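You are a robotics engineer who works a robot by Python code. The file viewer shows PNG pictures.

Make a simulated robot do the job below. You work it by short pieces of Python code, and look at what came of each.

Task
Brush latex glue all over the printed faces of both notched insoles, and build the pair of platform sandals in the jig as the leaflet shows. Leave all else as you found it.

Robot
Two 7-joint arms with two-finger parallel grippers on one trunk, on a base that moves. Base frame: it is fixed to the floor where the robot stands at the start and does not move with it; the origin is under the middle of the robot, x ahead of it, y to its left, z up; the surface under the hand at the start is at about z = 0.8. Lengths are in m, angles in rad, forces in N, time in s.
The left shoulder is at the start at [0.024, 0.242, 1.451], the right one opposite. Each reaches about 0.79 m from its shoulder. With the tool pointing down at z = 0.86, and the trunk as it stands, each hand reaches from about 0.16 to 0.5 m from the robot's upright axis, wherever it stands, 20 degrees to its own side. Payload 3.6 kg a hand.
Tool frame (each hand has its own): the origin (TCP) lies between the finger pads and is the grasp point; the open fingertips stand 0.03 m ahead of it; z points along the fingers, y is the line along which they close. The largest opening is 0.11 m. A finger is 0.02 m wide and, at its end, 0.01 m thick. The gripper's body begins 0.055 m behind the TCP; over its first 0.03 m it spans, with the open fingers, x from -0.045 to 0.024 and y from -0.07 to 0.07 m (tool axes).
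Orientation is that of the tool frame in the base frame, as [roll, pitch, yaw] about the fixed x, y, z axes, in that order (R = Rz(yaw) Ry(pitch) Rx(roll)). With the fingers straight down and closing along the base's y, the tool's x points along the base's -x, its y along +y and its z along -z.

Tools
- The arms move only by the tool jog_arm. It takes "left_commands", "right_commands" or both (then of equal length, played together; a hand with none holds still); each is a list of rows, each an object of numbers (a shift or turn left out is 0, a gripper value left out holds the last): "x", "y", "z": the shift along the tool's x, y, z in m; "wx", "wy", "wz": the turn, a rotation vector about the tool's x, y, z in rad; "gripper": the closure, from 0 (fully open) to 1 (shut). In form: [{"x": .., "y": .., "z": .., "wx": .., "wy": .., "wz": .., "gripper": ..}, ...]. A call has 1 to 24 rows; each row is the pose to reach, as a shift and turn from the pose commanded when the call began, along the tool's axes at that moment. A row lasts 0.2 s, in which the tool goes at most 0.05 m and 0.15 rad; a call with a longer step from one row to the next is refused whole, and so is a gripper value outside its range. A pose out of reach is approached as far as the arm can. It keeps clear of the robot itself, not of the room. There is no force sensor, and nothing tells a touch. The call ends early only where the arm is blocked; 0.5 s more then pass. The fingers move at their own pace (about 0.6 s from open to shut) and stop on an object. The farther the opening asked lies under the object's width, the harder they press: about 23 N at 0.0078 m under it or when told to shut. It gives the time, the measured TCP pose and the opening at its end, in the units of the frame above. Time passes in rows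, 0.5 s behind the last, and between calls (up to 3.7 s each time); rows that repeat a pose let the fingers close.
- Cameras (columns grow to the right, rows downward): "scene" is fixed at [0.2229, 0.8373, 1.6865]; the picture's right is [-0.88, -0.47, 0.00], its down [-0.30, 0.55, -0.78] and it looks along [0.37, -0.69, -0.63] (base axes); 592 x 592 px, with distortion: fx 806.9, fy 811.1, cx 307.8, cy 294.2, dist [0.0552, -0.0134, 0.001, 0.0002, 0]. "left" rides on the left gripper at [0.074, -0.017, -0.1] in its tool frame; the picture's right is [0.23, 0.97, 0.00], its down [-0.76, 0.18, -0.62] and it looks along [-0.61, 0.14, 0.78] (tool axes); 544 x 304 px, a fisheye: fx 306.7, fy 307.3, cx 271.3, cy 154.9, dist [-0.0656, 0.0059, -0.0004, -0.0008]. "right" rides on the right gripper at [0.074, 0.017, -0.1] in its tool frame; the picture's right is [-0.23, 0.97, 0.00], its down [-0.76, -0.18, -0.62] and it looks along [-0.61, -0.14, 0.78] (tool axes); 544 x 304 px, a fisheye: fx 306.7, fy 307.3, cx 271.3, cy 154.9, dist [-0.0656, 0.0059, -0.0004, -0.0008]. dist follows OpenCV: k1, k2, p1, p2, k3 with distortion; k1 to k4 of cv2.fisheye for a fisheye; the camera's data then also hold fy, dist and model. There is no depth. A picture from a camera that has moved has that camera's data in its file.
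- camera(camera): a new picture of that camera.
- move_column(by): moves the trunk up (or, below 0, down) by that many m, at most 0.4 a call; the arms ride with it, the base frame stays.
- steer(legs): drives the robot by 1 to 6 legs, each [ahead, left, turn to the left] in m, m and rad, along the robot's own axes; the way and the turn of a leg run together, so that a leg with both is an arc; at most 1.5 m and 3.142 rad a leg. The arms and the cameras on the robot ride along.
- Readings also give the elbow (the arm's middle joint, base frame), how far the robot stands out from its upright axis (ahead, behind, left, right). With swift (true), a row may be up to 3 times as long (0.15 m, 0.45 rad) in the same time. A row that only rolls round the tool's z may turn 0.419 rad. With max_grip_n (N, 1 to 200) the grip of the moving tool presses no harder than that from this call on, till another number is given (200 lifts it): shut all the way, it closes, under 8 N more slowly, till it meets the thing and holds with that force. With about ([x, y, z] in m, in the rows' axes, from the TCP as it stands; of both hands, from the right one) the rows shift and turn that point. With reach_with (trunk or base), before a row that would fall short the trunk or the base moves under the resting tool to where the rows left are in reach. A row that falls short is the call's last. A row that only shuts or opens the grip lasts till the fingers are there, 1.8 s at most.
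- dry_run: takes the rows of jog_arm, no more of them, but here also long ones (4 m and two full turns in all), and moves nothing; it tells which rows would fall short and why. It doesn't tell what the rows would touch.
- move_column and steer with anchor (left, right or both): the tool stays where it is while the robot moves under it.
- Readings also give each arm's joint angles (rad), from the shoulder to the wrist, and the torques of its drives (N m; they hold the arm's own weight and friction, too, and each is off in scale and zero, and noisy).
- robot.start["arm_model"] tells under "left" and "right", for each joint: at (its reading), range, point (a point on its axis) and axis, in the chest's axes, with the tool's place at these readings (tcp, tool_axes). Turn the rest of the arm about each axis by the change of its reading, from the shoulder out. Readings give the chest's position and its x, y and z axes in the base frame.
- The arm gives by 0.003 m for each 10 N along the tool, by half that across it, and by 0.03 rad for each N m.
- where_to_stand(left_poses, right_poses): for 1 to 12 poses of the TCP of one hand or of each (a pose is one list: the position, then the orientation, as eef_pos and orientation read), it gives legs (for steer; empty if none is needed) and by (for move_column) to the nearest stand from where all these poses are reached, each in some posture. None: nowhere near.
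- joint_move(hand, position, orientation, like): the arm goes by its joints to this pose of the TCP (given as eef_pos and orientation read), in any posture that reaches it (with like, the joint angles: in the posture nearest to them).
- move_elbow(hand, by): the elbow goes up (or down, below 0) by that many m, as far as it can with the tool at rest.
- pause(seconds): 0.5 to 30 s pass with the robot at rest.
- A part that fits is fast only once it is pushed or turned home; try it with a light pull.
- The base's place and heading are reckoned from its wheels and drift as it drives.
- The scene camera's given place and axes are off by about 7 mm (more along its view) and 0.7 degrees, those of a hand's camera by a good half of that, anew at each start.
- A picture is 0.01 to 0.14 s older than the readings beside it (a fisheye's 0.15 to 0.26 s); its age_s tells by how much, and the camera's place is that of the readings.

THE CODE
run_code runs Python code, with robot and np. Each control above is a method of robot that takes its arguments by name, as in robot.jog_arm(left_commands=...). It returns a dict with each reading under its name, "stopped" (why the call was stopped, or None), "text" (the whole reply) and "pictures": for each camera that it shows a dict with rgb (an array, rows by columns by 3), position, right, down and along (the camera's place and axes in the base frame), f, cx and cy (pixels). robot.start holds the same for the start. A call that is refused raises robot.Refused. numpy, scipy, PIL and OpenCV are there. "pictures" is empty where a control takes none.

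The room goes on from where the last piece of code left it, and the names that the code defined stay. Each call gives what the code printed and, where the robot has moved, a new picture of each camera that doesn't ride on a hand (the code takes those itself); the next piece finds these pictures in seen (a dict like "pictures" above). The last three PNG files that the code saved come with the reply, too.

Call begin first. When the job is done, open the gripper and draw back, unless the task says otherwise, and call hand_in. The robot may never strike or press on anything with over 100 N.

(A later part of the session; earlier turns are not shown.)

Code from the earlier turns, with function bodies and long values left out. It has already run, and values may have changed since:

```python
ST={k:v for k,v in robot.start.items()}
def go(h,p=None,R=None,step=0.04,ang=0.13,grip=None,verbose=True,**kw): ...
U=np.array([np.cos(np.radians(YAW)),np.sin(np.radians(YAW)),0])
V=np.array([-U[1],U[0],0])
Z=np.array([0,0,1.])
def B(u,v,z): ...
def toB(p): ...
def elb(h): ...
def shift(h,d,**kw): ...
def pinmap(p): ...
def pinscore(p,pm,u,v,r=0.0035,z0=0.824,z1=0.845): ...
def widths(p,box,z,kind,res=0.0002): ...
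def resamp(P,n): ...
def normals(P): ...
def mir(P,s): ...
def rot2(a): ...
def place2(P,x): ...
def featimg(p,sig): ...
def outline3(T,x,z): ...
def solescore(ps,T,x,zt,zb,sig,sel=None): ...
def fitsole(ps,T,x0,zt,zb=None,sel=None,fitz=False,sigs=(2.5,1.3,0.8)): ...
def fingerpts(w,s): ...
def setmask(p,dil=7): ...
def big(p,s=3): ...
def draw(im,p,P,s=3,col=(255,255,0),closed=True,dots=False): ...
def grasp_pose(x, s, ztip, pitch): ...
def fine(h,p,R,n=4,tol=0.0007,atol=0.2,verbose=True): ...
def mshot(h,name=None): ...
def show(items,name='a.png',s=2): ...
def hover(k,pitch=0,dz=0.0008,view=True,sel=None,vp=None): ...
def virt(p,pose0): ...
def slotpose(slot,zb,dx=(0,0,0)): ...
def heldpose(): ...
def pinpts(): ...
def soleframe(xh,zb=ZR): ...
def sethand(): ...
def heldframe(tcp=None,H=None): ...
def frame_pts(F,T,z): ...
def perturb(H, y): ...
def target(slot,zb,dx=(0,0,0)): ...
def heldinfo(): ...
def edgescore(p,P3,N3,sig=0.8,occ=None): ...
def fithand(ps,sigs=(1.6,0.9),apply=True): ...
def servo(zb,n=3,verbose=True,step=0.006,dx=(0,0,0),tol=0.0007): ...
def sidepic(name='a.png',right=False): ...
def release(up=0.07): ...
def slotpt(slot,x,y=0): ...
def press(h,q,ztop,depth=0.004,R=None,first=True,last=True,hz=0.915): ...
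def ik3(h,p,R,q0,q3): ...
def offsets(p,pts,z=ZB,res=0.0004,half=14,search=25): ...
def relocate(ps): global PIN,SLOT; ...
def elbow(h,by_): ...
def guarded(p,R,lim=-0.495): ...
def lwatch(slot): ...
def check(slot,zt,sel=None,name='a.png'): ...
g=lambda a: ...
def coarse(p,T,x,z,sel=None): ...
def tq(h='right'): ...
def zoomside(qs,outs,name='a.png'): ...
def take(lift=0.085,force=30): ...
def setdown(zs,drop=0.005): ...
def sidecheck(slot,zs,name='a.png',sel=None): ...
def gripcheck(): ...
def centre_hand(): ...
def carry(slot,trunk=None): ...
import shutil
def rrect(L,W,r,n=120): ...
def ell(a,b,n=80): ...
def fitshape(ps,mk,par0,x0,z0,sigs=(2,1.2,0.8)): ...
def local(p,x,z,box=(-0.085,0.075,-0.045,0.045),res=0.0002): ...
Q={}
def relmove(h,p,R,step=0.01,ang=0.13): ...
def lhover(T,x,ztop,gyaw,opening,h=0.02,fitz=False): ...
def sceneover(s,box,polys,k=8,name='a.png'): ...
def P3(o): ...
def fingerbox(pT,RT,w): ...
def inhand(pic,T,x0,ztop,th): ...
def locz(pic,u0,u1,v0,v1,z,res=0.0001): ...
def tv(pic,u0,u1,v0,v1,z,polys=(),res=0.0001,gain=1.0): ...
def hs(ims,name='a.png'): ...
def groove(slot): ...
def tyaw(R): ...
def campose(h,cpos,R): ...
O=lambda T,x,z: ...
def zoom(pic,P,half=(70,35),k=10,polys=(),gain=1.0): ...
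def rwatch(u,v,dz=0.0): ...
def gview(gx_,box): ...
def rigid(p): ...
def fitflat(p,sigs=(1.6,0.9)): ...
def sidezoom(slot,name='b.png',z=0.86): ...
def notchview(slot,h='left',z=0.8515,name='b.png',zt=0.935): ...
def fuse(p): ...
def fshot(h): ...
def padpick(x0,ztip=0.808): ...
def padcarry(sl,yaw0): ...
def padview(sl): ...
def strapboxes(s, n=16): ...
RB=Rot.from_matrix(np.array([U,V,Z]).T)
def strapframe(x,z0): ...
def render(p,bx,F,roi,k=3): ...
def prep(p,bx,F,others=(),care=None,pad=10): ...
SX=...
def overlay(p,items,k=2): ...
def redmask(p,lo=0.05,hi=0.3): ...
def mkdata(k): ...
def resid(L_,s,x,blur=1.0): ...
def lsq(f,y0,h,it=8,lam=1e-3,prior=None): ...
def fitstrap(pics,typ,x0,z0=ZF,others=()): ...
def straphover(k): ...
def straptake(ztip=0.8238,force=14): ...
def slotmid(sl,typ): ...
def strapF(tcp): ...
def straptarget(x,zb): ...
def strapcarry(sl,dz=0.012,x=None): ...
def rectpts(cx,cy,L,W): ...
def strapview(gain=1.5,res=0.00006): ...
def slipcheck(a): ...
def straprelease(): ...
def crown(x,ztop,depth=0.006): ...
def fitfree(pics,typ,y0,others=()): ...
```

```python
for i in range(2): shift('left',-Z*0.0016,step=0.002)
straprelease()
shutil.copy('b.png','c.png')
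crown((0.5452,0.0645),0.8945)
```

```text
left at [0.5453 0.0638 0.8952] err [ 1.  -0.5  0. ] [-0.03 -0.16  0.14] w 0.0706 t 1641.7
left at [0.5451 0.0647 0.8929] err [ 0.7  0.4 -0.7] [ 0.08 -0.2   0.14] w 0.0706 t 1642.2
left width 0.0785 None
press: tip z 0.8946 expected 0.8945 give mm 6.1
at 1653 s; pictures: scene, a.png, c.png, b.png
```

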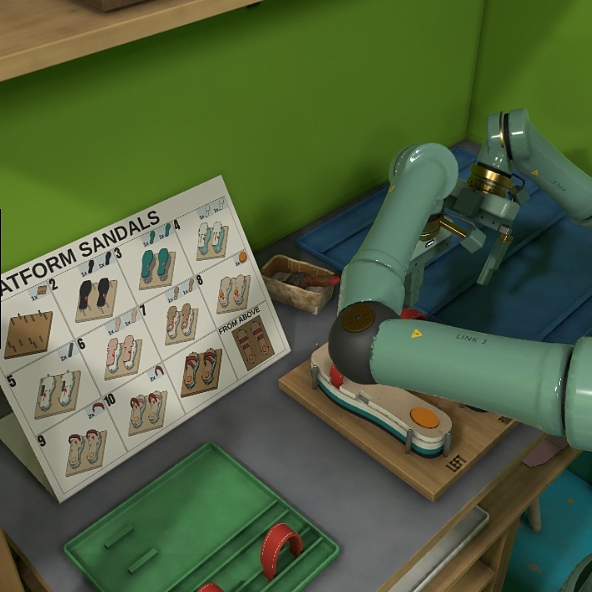

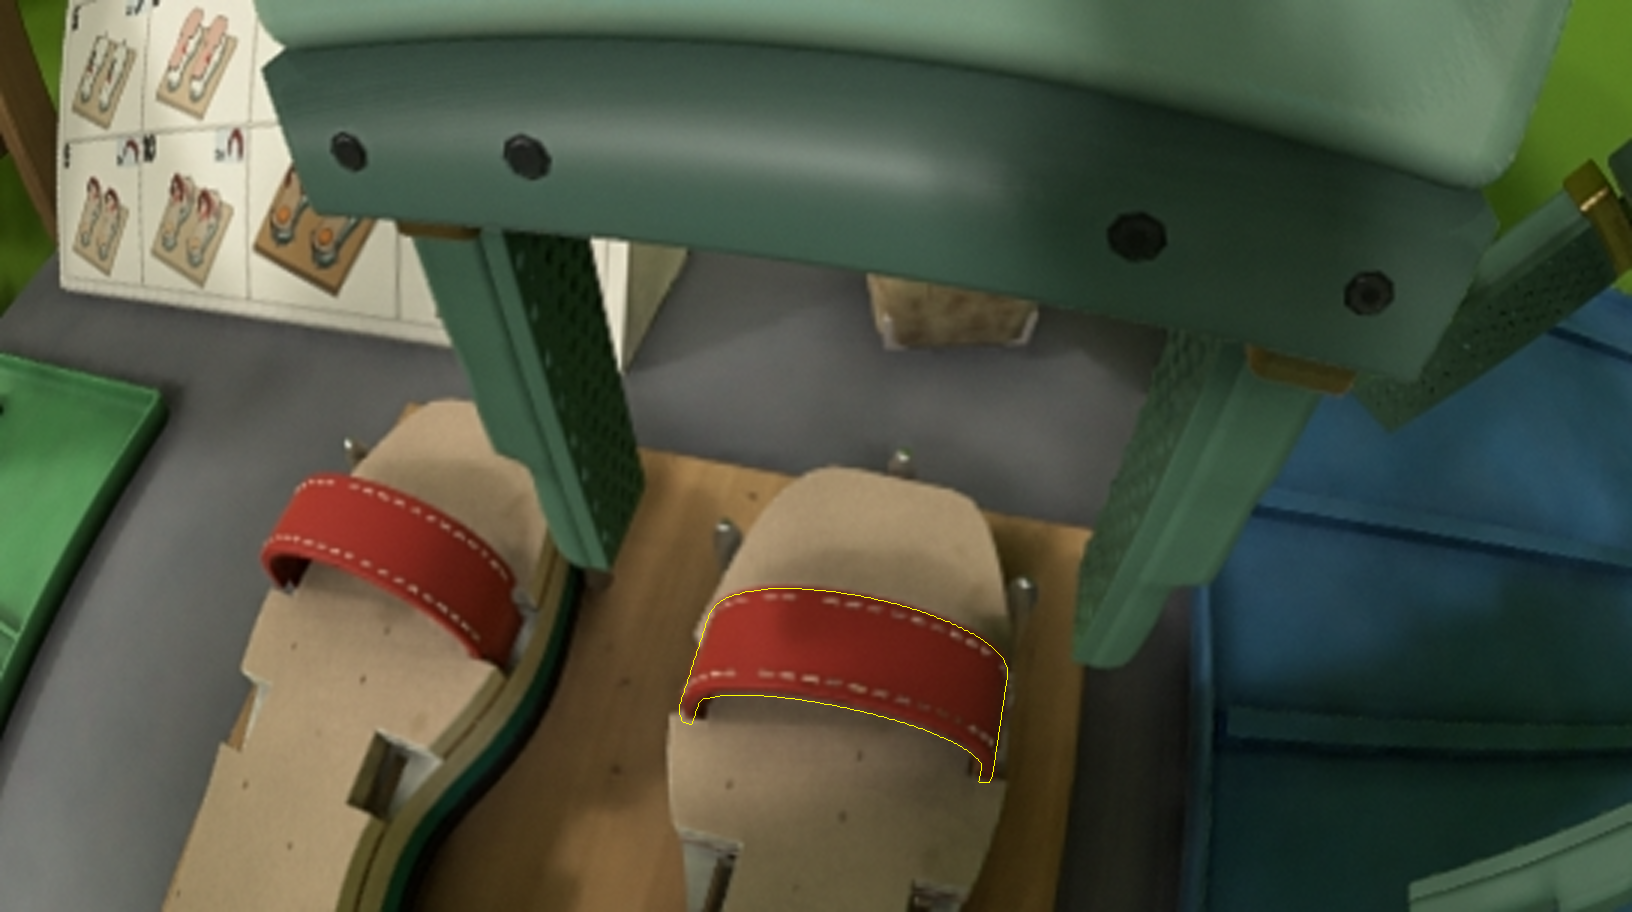

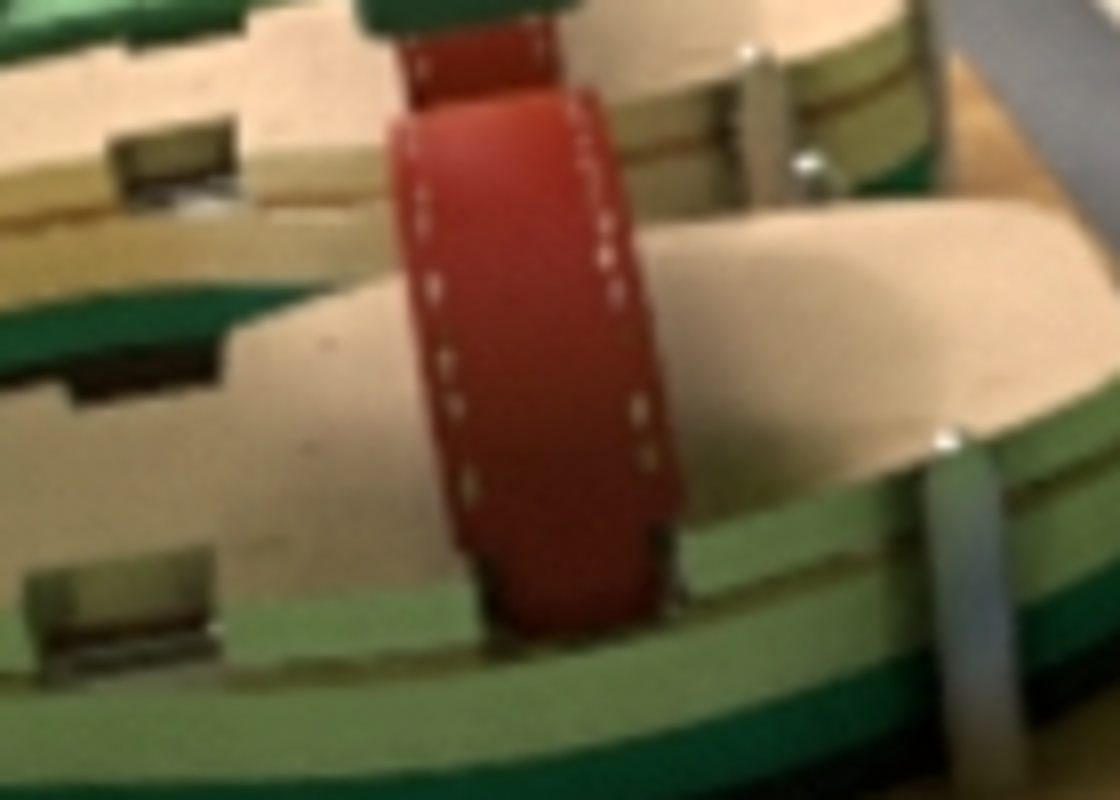

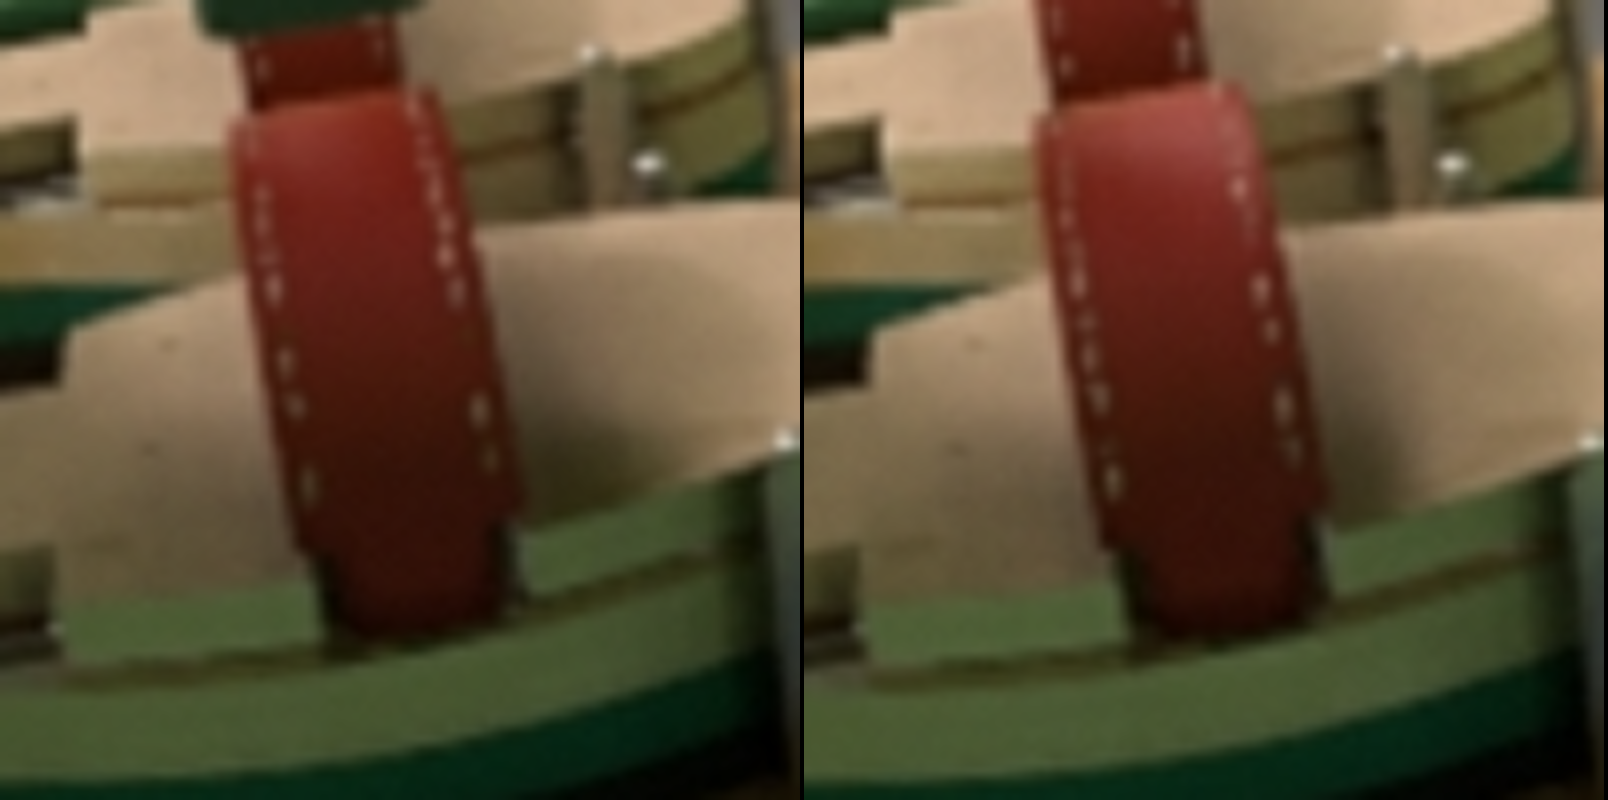

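```python
go('left',B(0.54,0.08,0.985),verbose=False)
go('left',B(0.48,0.30,0.985),verbose=False)
del SX['w2']
straphover('n1'); print(elb('left'),ST['left_joint angles'])
```

```text
left width 0.0573 None
left fine [0.4132 0.4607 0.878 ] [-2.1  0.   0. ] [ 0.09 -0.17  0.01] 2
fit [0.4146 0.4603 1.5887] 118.96170806884766 before [np.float64(0.4153523520996353), np.float64(0.46067833625815235), np.float64(0.4417322949503451)]
[0.1429 0.5579 1.1078] [0.923, 1.431, -0.932, 2.011, 1.927, -1.735, 0.99]
at 1661 s; pictures: scene, a.png
```

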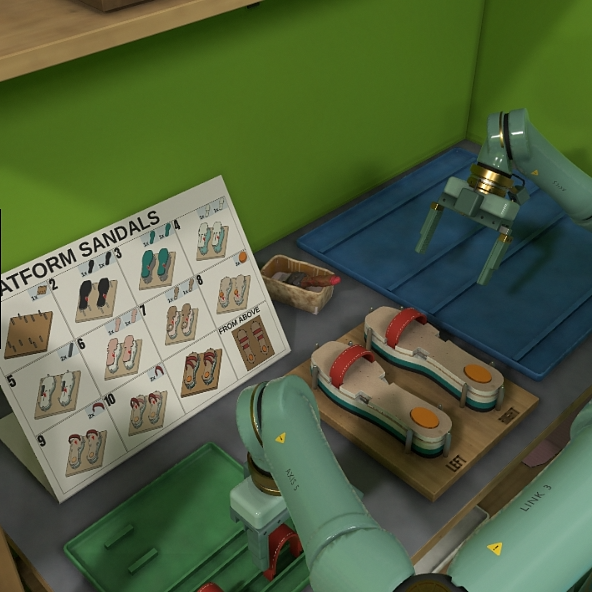

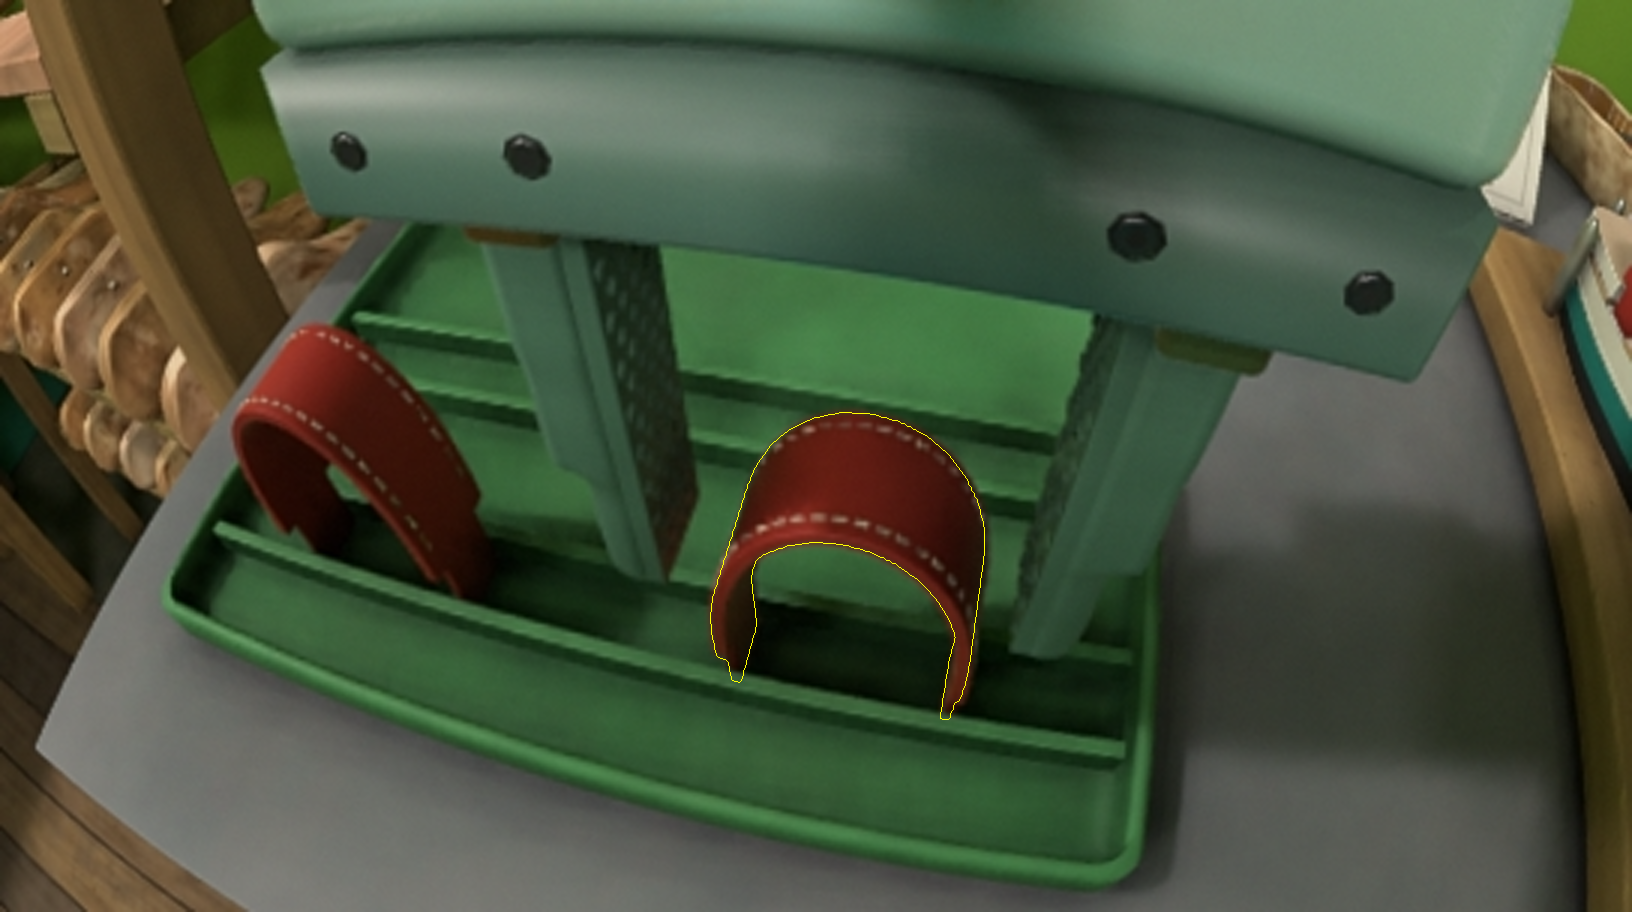

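```python
Q['x'][2]=0.5
straptake(ztip=0.8228,force=22)
h_=rigid(mshot('left')); slipcheck(h_)
```

```text
left fine [0.4147 0.4616 0.851 ] [-0.3  1.2 -1.8] [-0.15 -0.06  0.18] 2
left width 0.0471 None
fit [0.4136 0.4605 0.7561] 121.93374633789062 in hand [ 1.4 -0.3 46.1] [ 0.59  0.4  -0.14]
width 0.0471
stitch shift px 0.59 0.45 0.7
at 1668 s; pictures: scene, a.png
```

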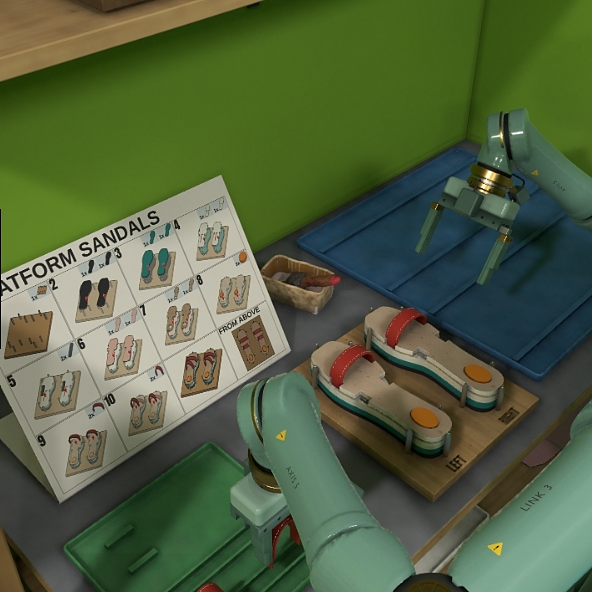

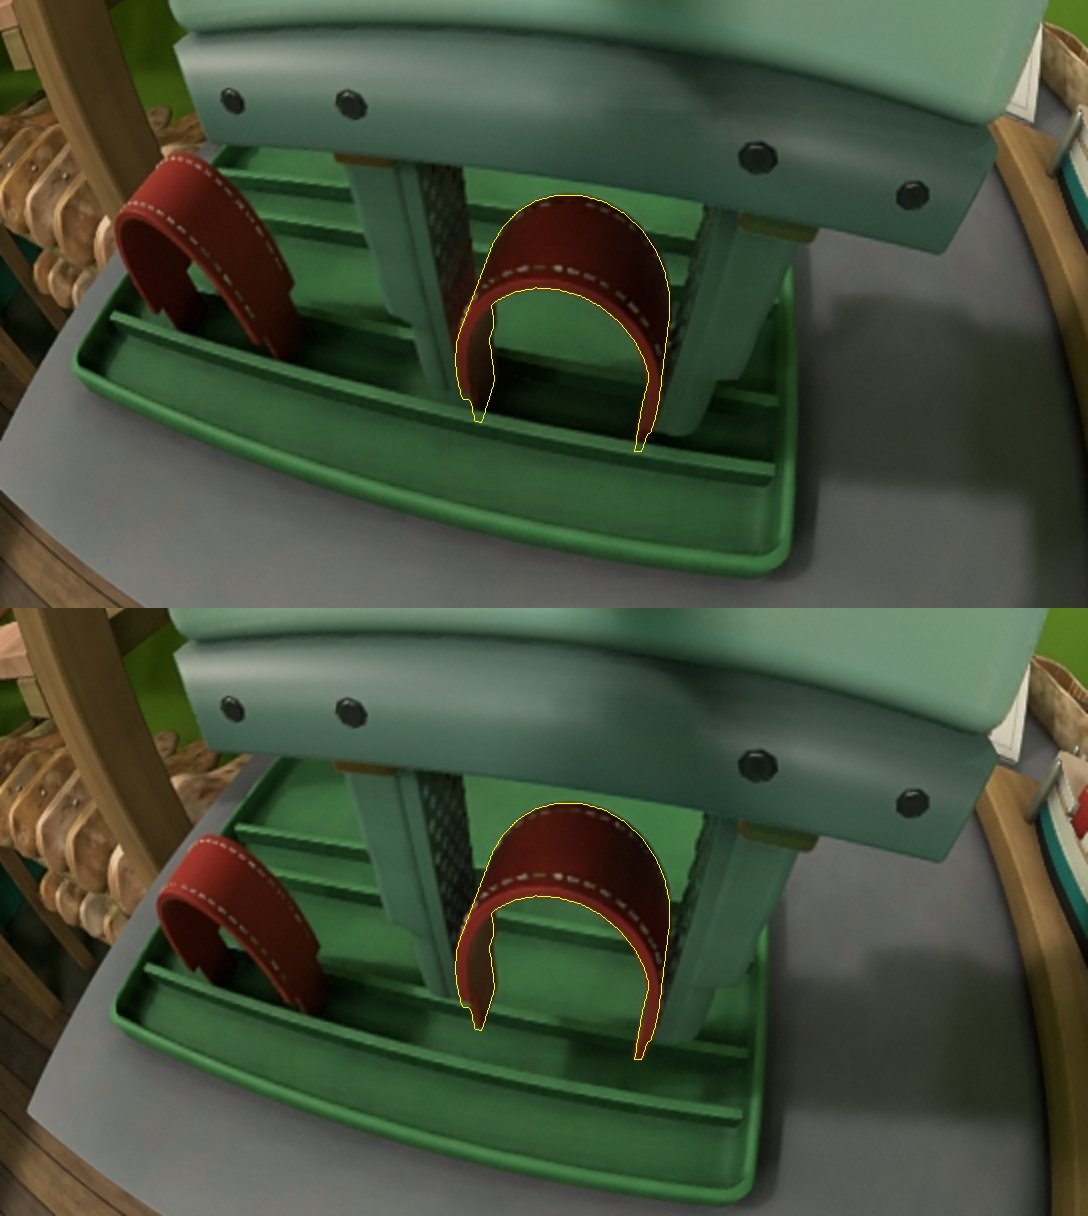

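```python
def refit(h_):
    F=strapF(h_['tcp']); e=(RB.inv()*F[1]).as_euler('ZYX',degrees=True); y0=np.r_[toB(F[0]),e]
    y,c,F=fitfree([h_],Q['typ'],y0,Q['oth']); print('free fit change mm/deg',np.round((y-y0)*[1000,1000,1000,1,1,1],2),c)
    return y,F
y,F=refit(h_)
Q['g']=h_
x=slotmid('L','narrow')+np.array([0.0008,0.0004,0])
strapcarry('L',dz=0.025,x=x); strapview(); slipcheck(Q['a'])
show([(Q['a'],[]),(Q['b'],[])],'c.png')
```

```text
free fit change mm/deg [ 0.89  0.45 -2.22  0.17  0.92  0.15] 42.53001022338867
target [ 0.4995  0.1926 -1.07  ]
left fine [0.5007 0.1927 0.9153] [ 0.1 -0.1  0.2] [-0.06 -0.06  0.05] 0
strap [0.4997 0.1922 0.8692] [-1.02 -0.06 -0.06] cam [0.4189 0.1808 1.0202] cmd err [ 0.  1. -1.] w 0.0471
stitch shift px 0.29 0.62 0.76
at 1678 s; pictures: scene, a.png, b.png, c.png
```

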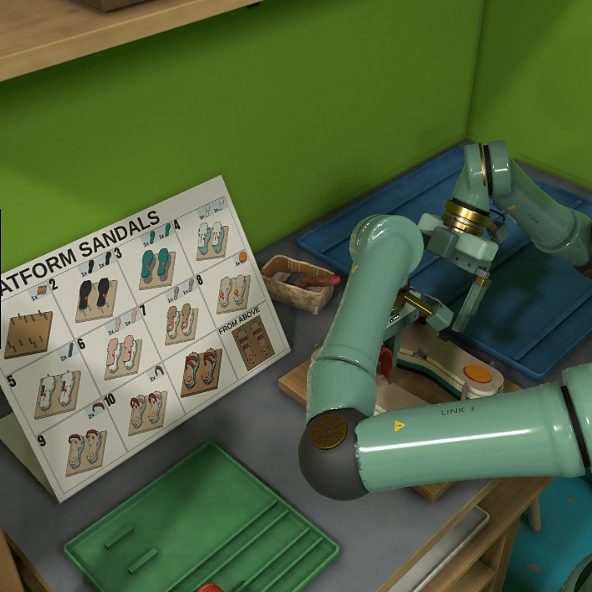

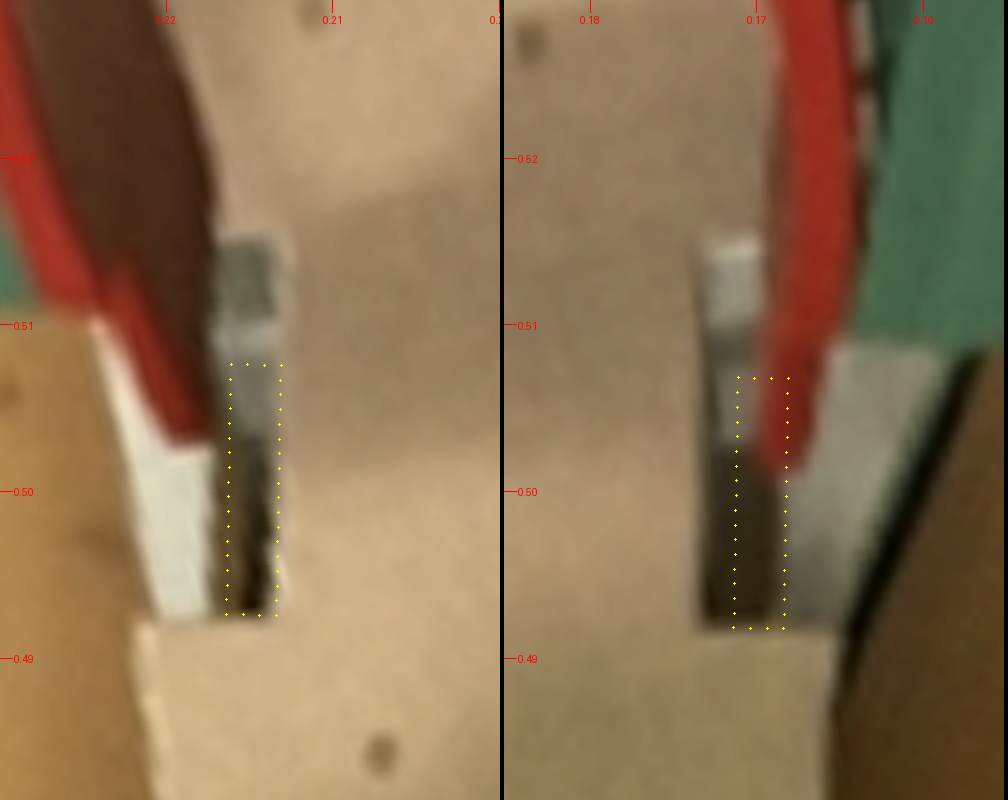

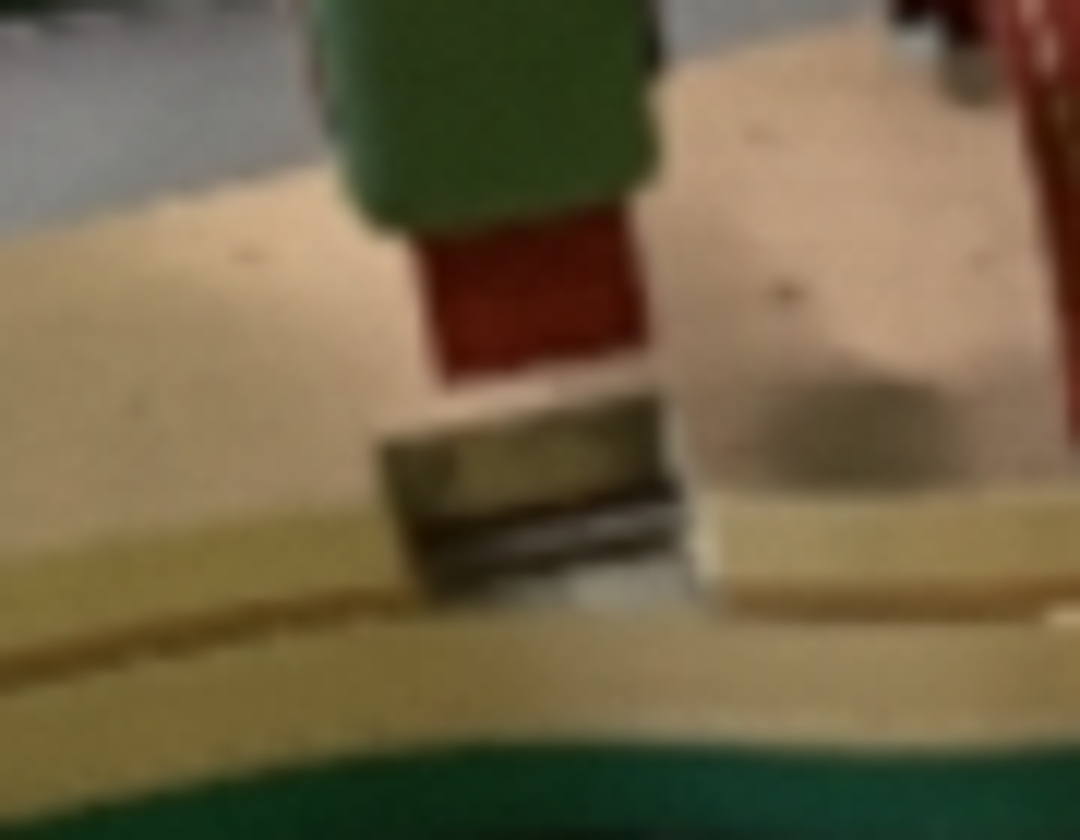

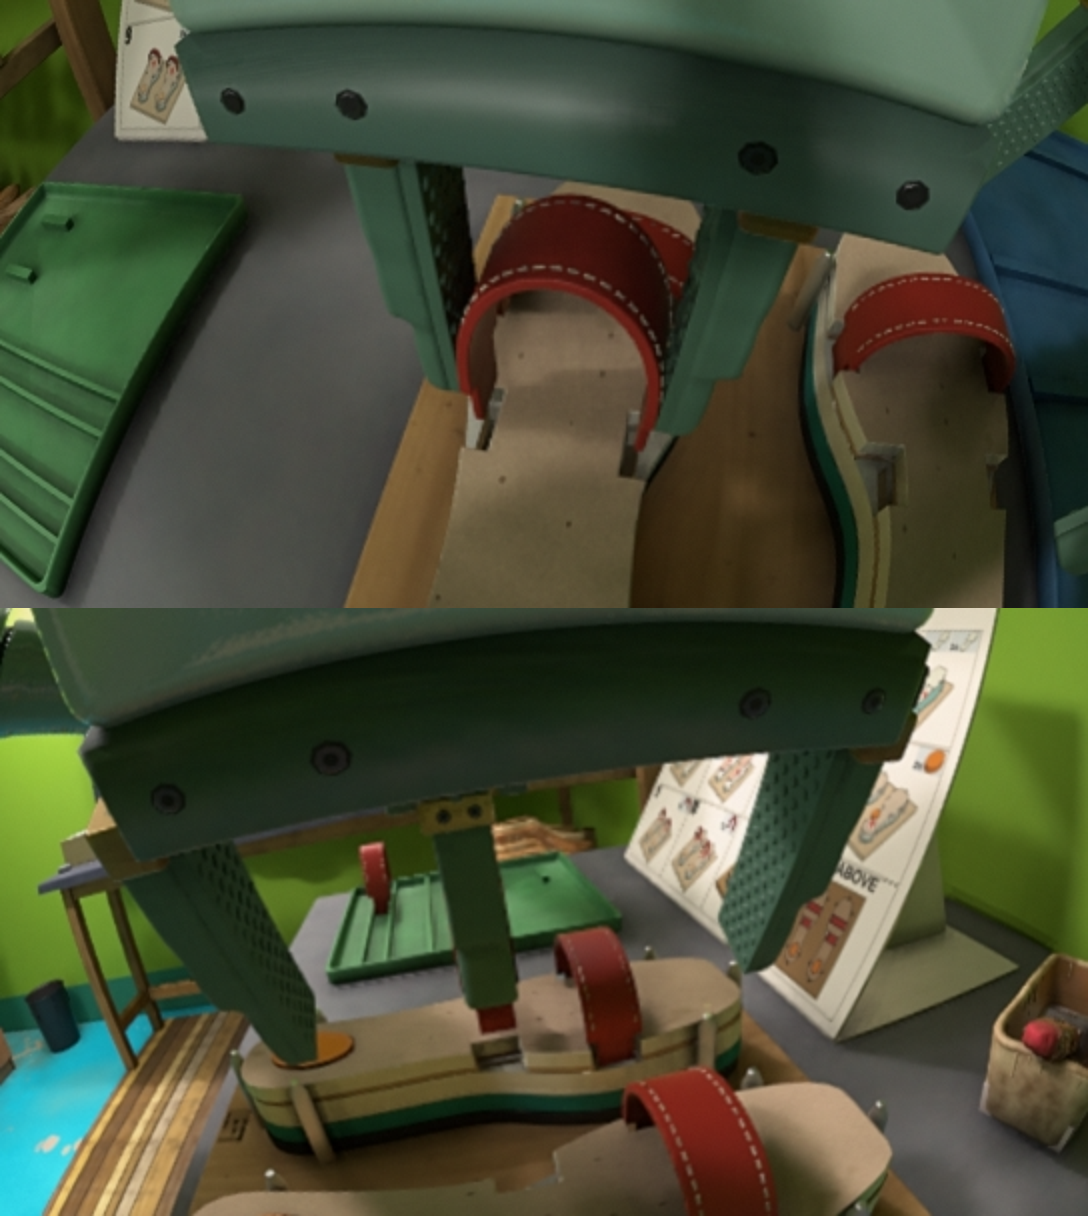

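```python
pt,Rt=h_['tcp']; Q['H']=(Rt.inv().apply(F[0]-pt)+np.array([-0.0005,0,0]),Q['H'][1]); print(np.round(Q['H'][0]*1000,1))
shift('left',-U*0.0025+V*0.0005-Z*0.001,step=0.003)
strapview()
```

```text
[ 0.   0.1 48.3]
left at [0.4975 0.193  0.9149] err [-0.6  1.1 -0.5] [-0.14 -0.07  0.1 ] w 0.0471 t 1678.4
strap [0.498  0.1932 0.8665] [-1.02 -0.06 -0.06] cam [0.4158 0.1814 1.0197] cmd err [-0.5  1.1 -0.6] w 0.0471
at 1679 s; pictures: scene, a.png, b.png
```

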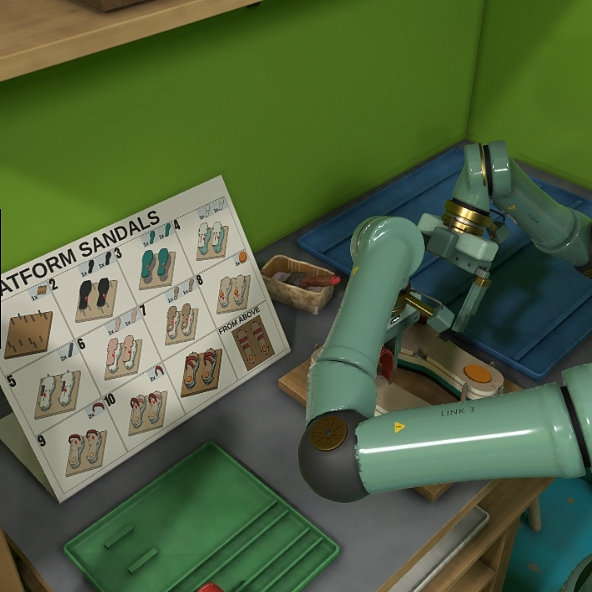

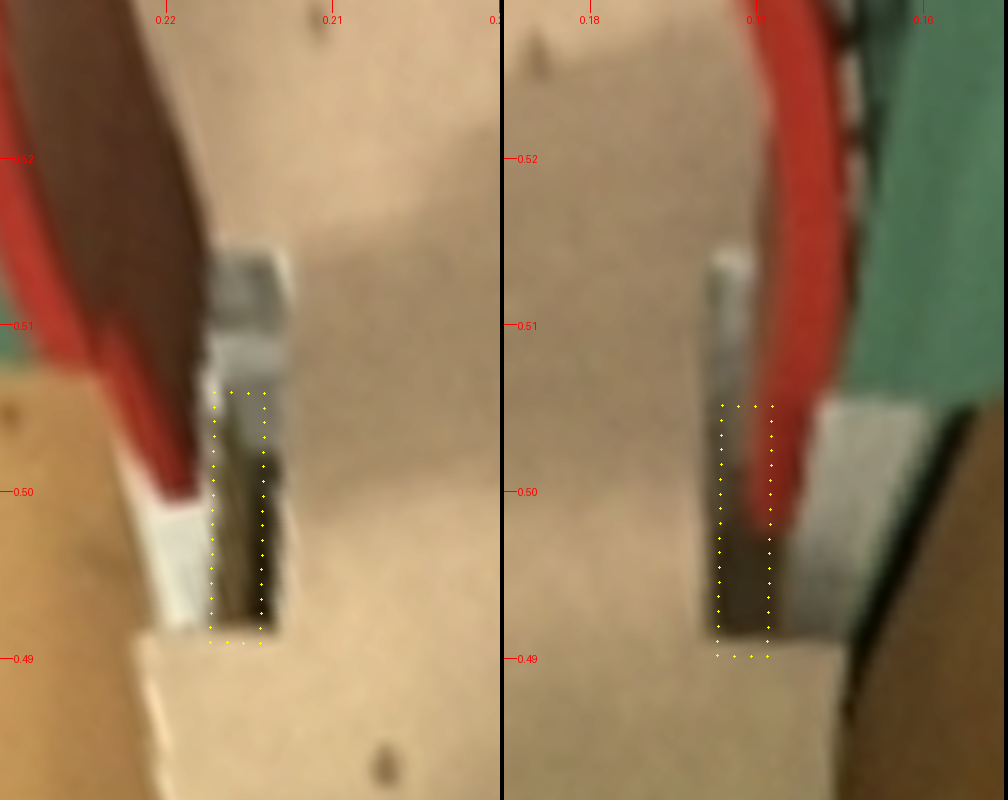

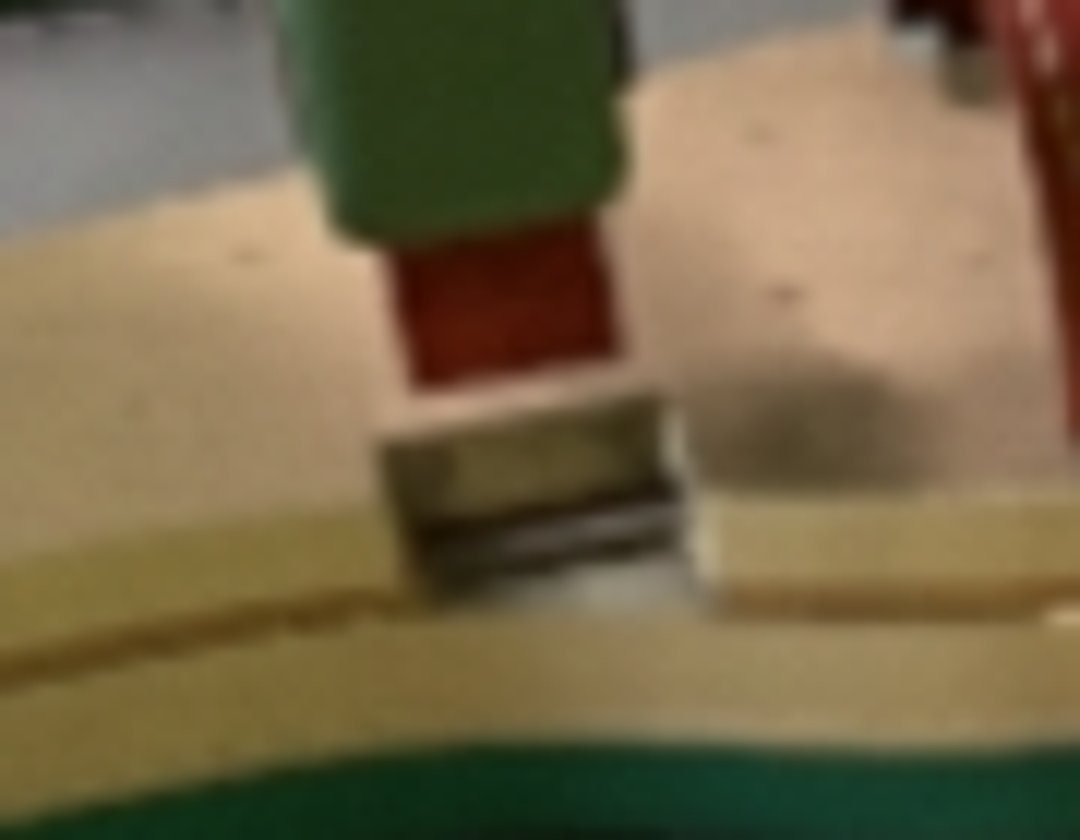

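```python
shift('left',-U*0.0002-V*0.0005-Z*0.002,step=0.003)
shift('left',-Z*0.0108,step=0.003)
strapview(gain=1.8); slipcheck(Q['a'])
```

```text
left at [0.4982 0.1942 0.9137] err [0.2 2.8 0.3] [-0.14 -0.07  0.1 ] w 0.0471 t 1679.9
left at [0.4995 0.1917 0.9019] err [ 1.5  0.3 -0.7] [-0.14 -0.07  0.1 ] w 0.0471 t 1681.1
strap [0.4997 0.1918 0.8537] [-1.02 -0.06 -0.06] cam [0.4175 0.18   1.0069] cmd err [ 1.4  0.2 -0.6] w 0.0471
stitch shift px -0.15 0.69 0.71
at 1682 s; pictures: scene, a.png, b.png
```

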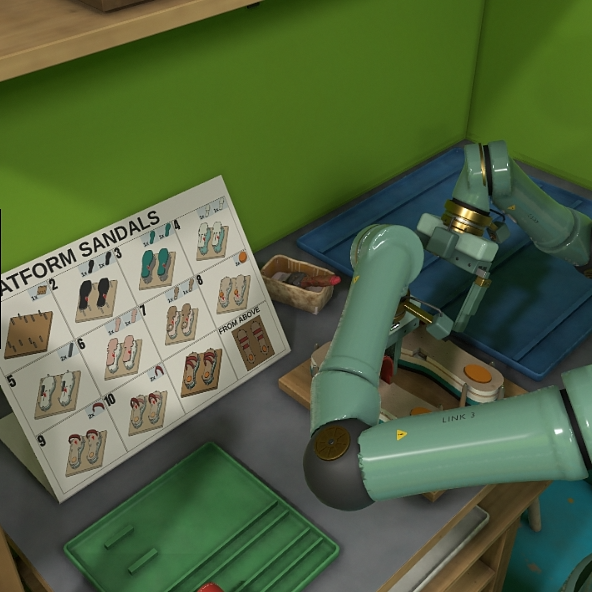

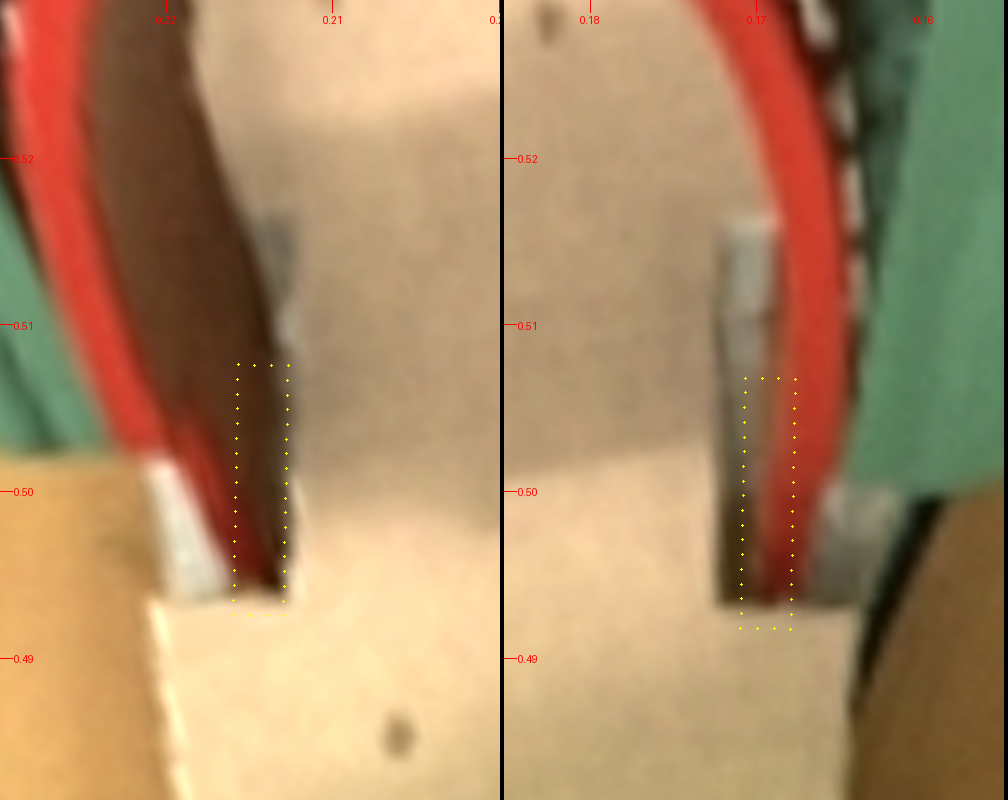

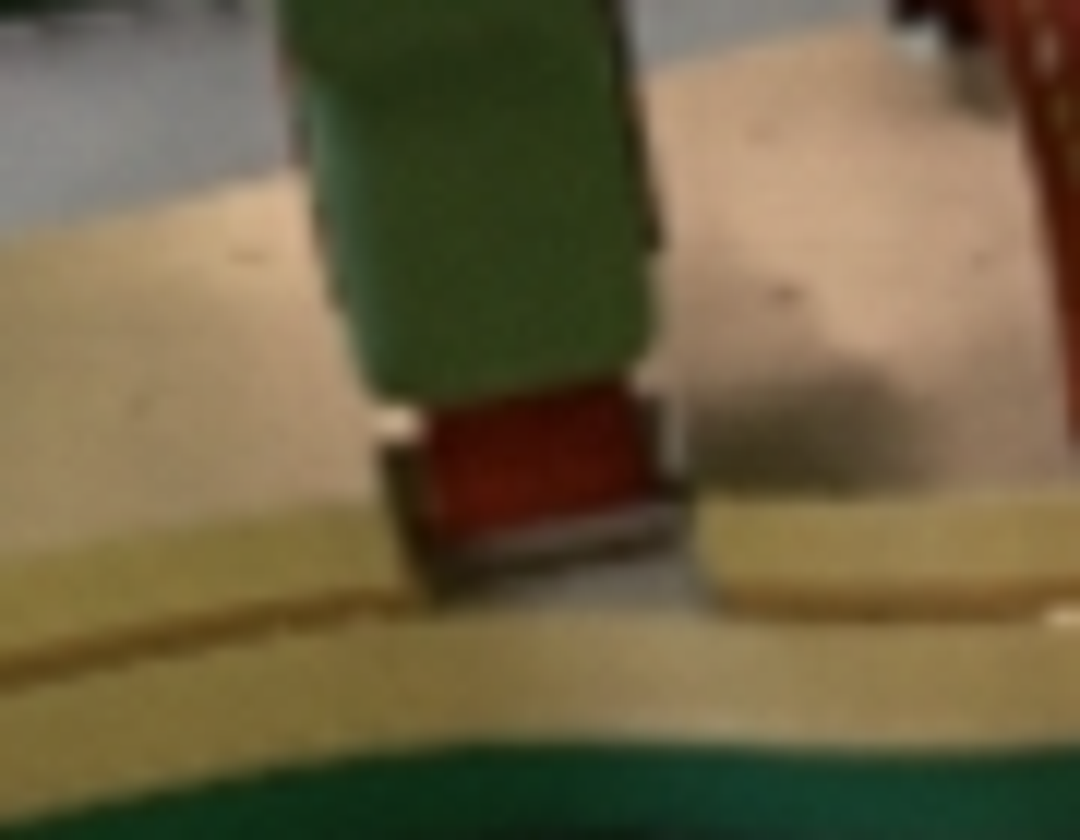

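```python
for i in range(4): shift('left',-Z*0.002,step=0.002)
strapview(gain=1.8); slipcheck(Q['a'])
```

```text
left at [0.4981 0.1909 0.9009] err [ 0.2 -0.5  0.3] [-0.14 -0.07  0.1 ] w 0.0471 t 1682.5
left at [0.4976 0.1926 0.898 ] err [-0.3  1.2 -0.6] [-0.14 -0.07  0.1 ] w 0.0471 t 1683.0
left at [0.4978 0.1929 0.8965] err [-0.2  1.4 -0.1] [-0.14 -0.07  0.1 ] w 0.0471 t 1683.5
left at [0.4988 0.1918 0.8938] err [ 0.9  0.4 -0.8] [-0.05 -0.16  0.21] w 0.0471 t 1684.0
strap [0.4992 0.1921 0.8454] [-0.91 -0.12  0.06] cam [0.4168 0.1798 0.9985] cmd err [ 0.7  0.2 -0.9] w 0.0471
stitch shift px -0.06 0.67 0.66
at 1685 s; pictures: scene, a.png, b.png
```

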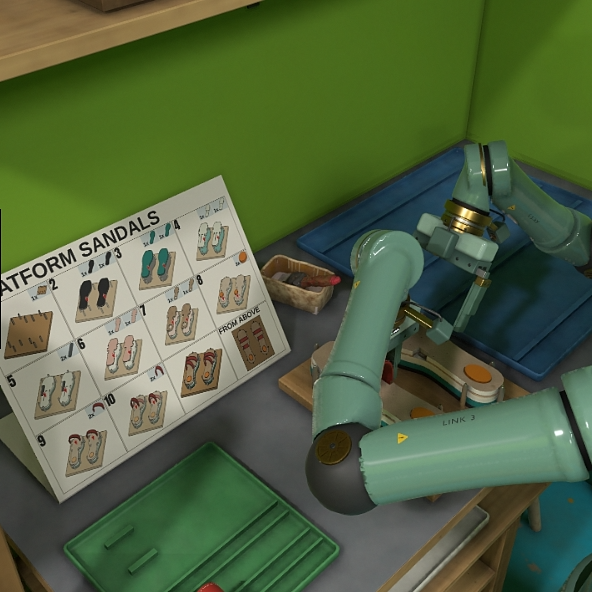

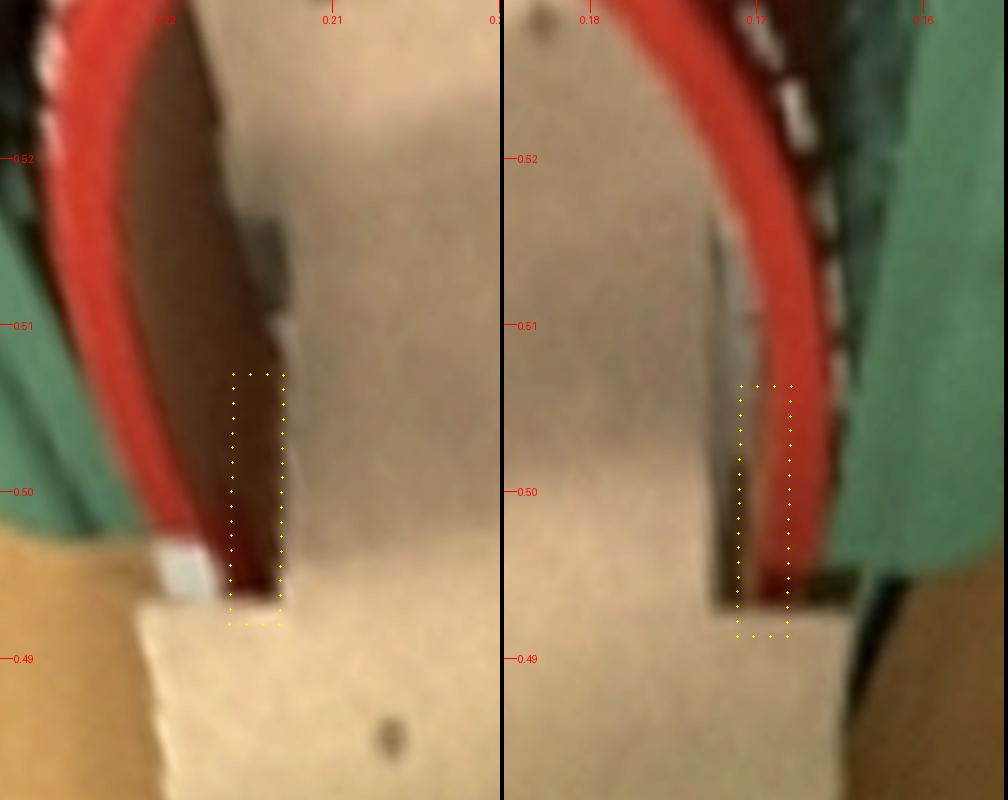

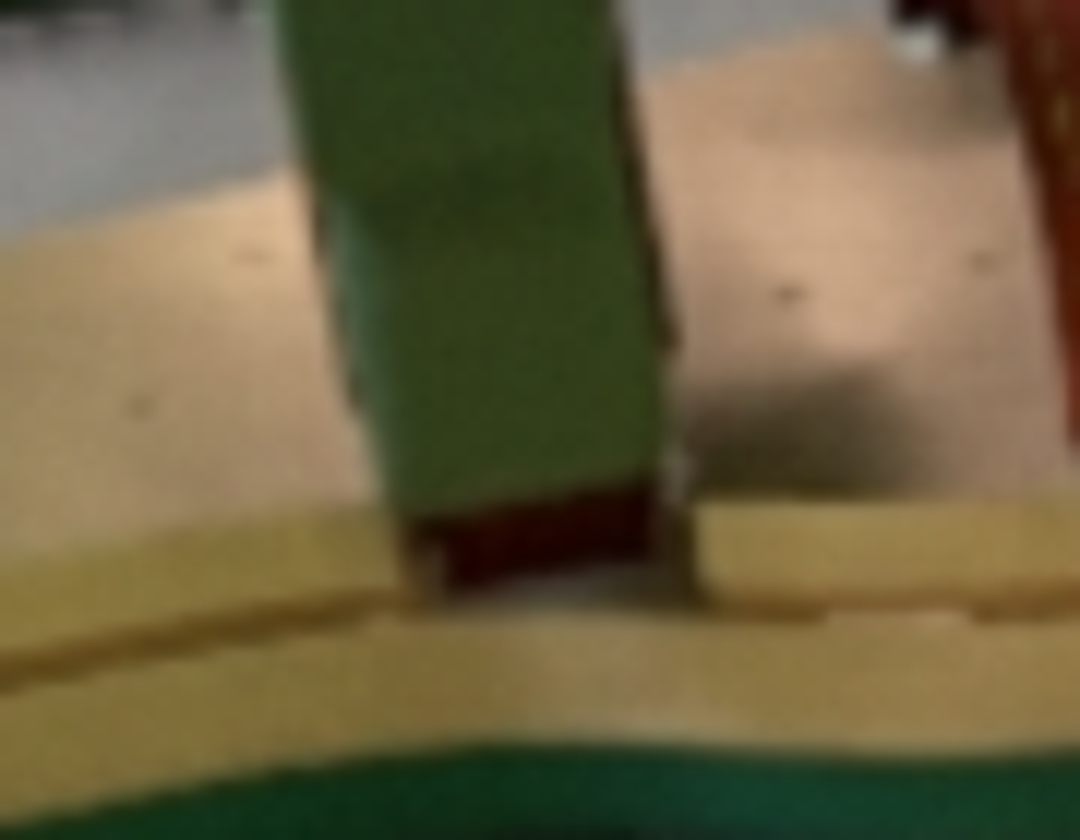

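```python
shift('left',-Z*0.001)
straprelease()
shutil.copy('b.png','c.png')
shift('left',Z*0.015,verbose=False)
crown((0.4988,0.1923),0.9127)
```

```text
left at [0.4987 0.1916 0.8936] err [ 0.7  0.1 -0. ] [-0.05 -0.16  0.1 ] w 0.0471 t 1685.4
left width 0.0553 None
press: tip z 0.9117 expected 0.9127 give mm 5.0
at 1696 s; pictures: scene, a.png, c.png, b.png
```

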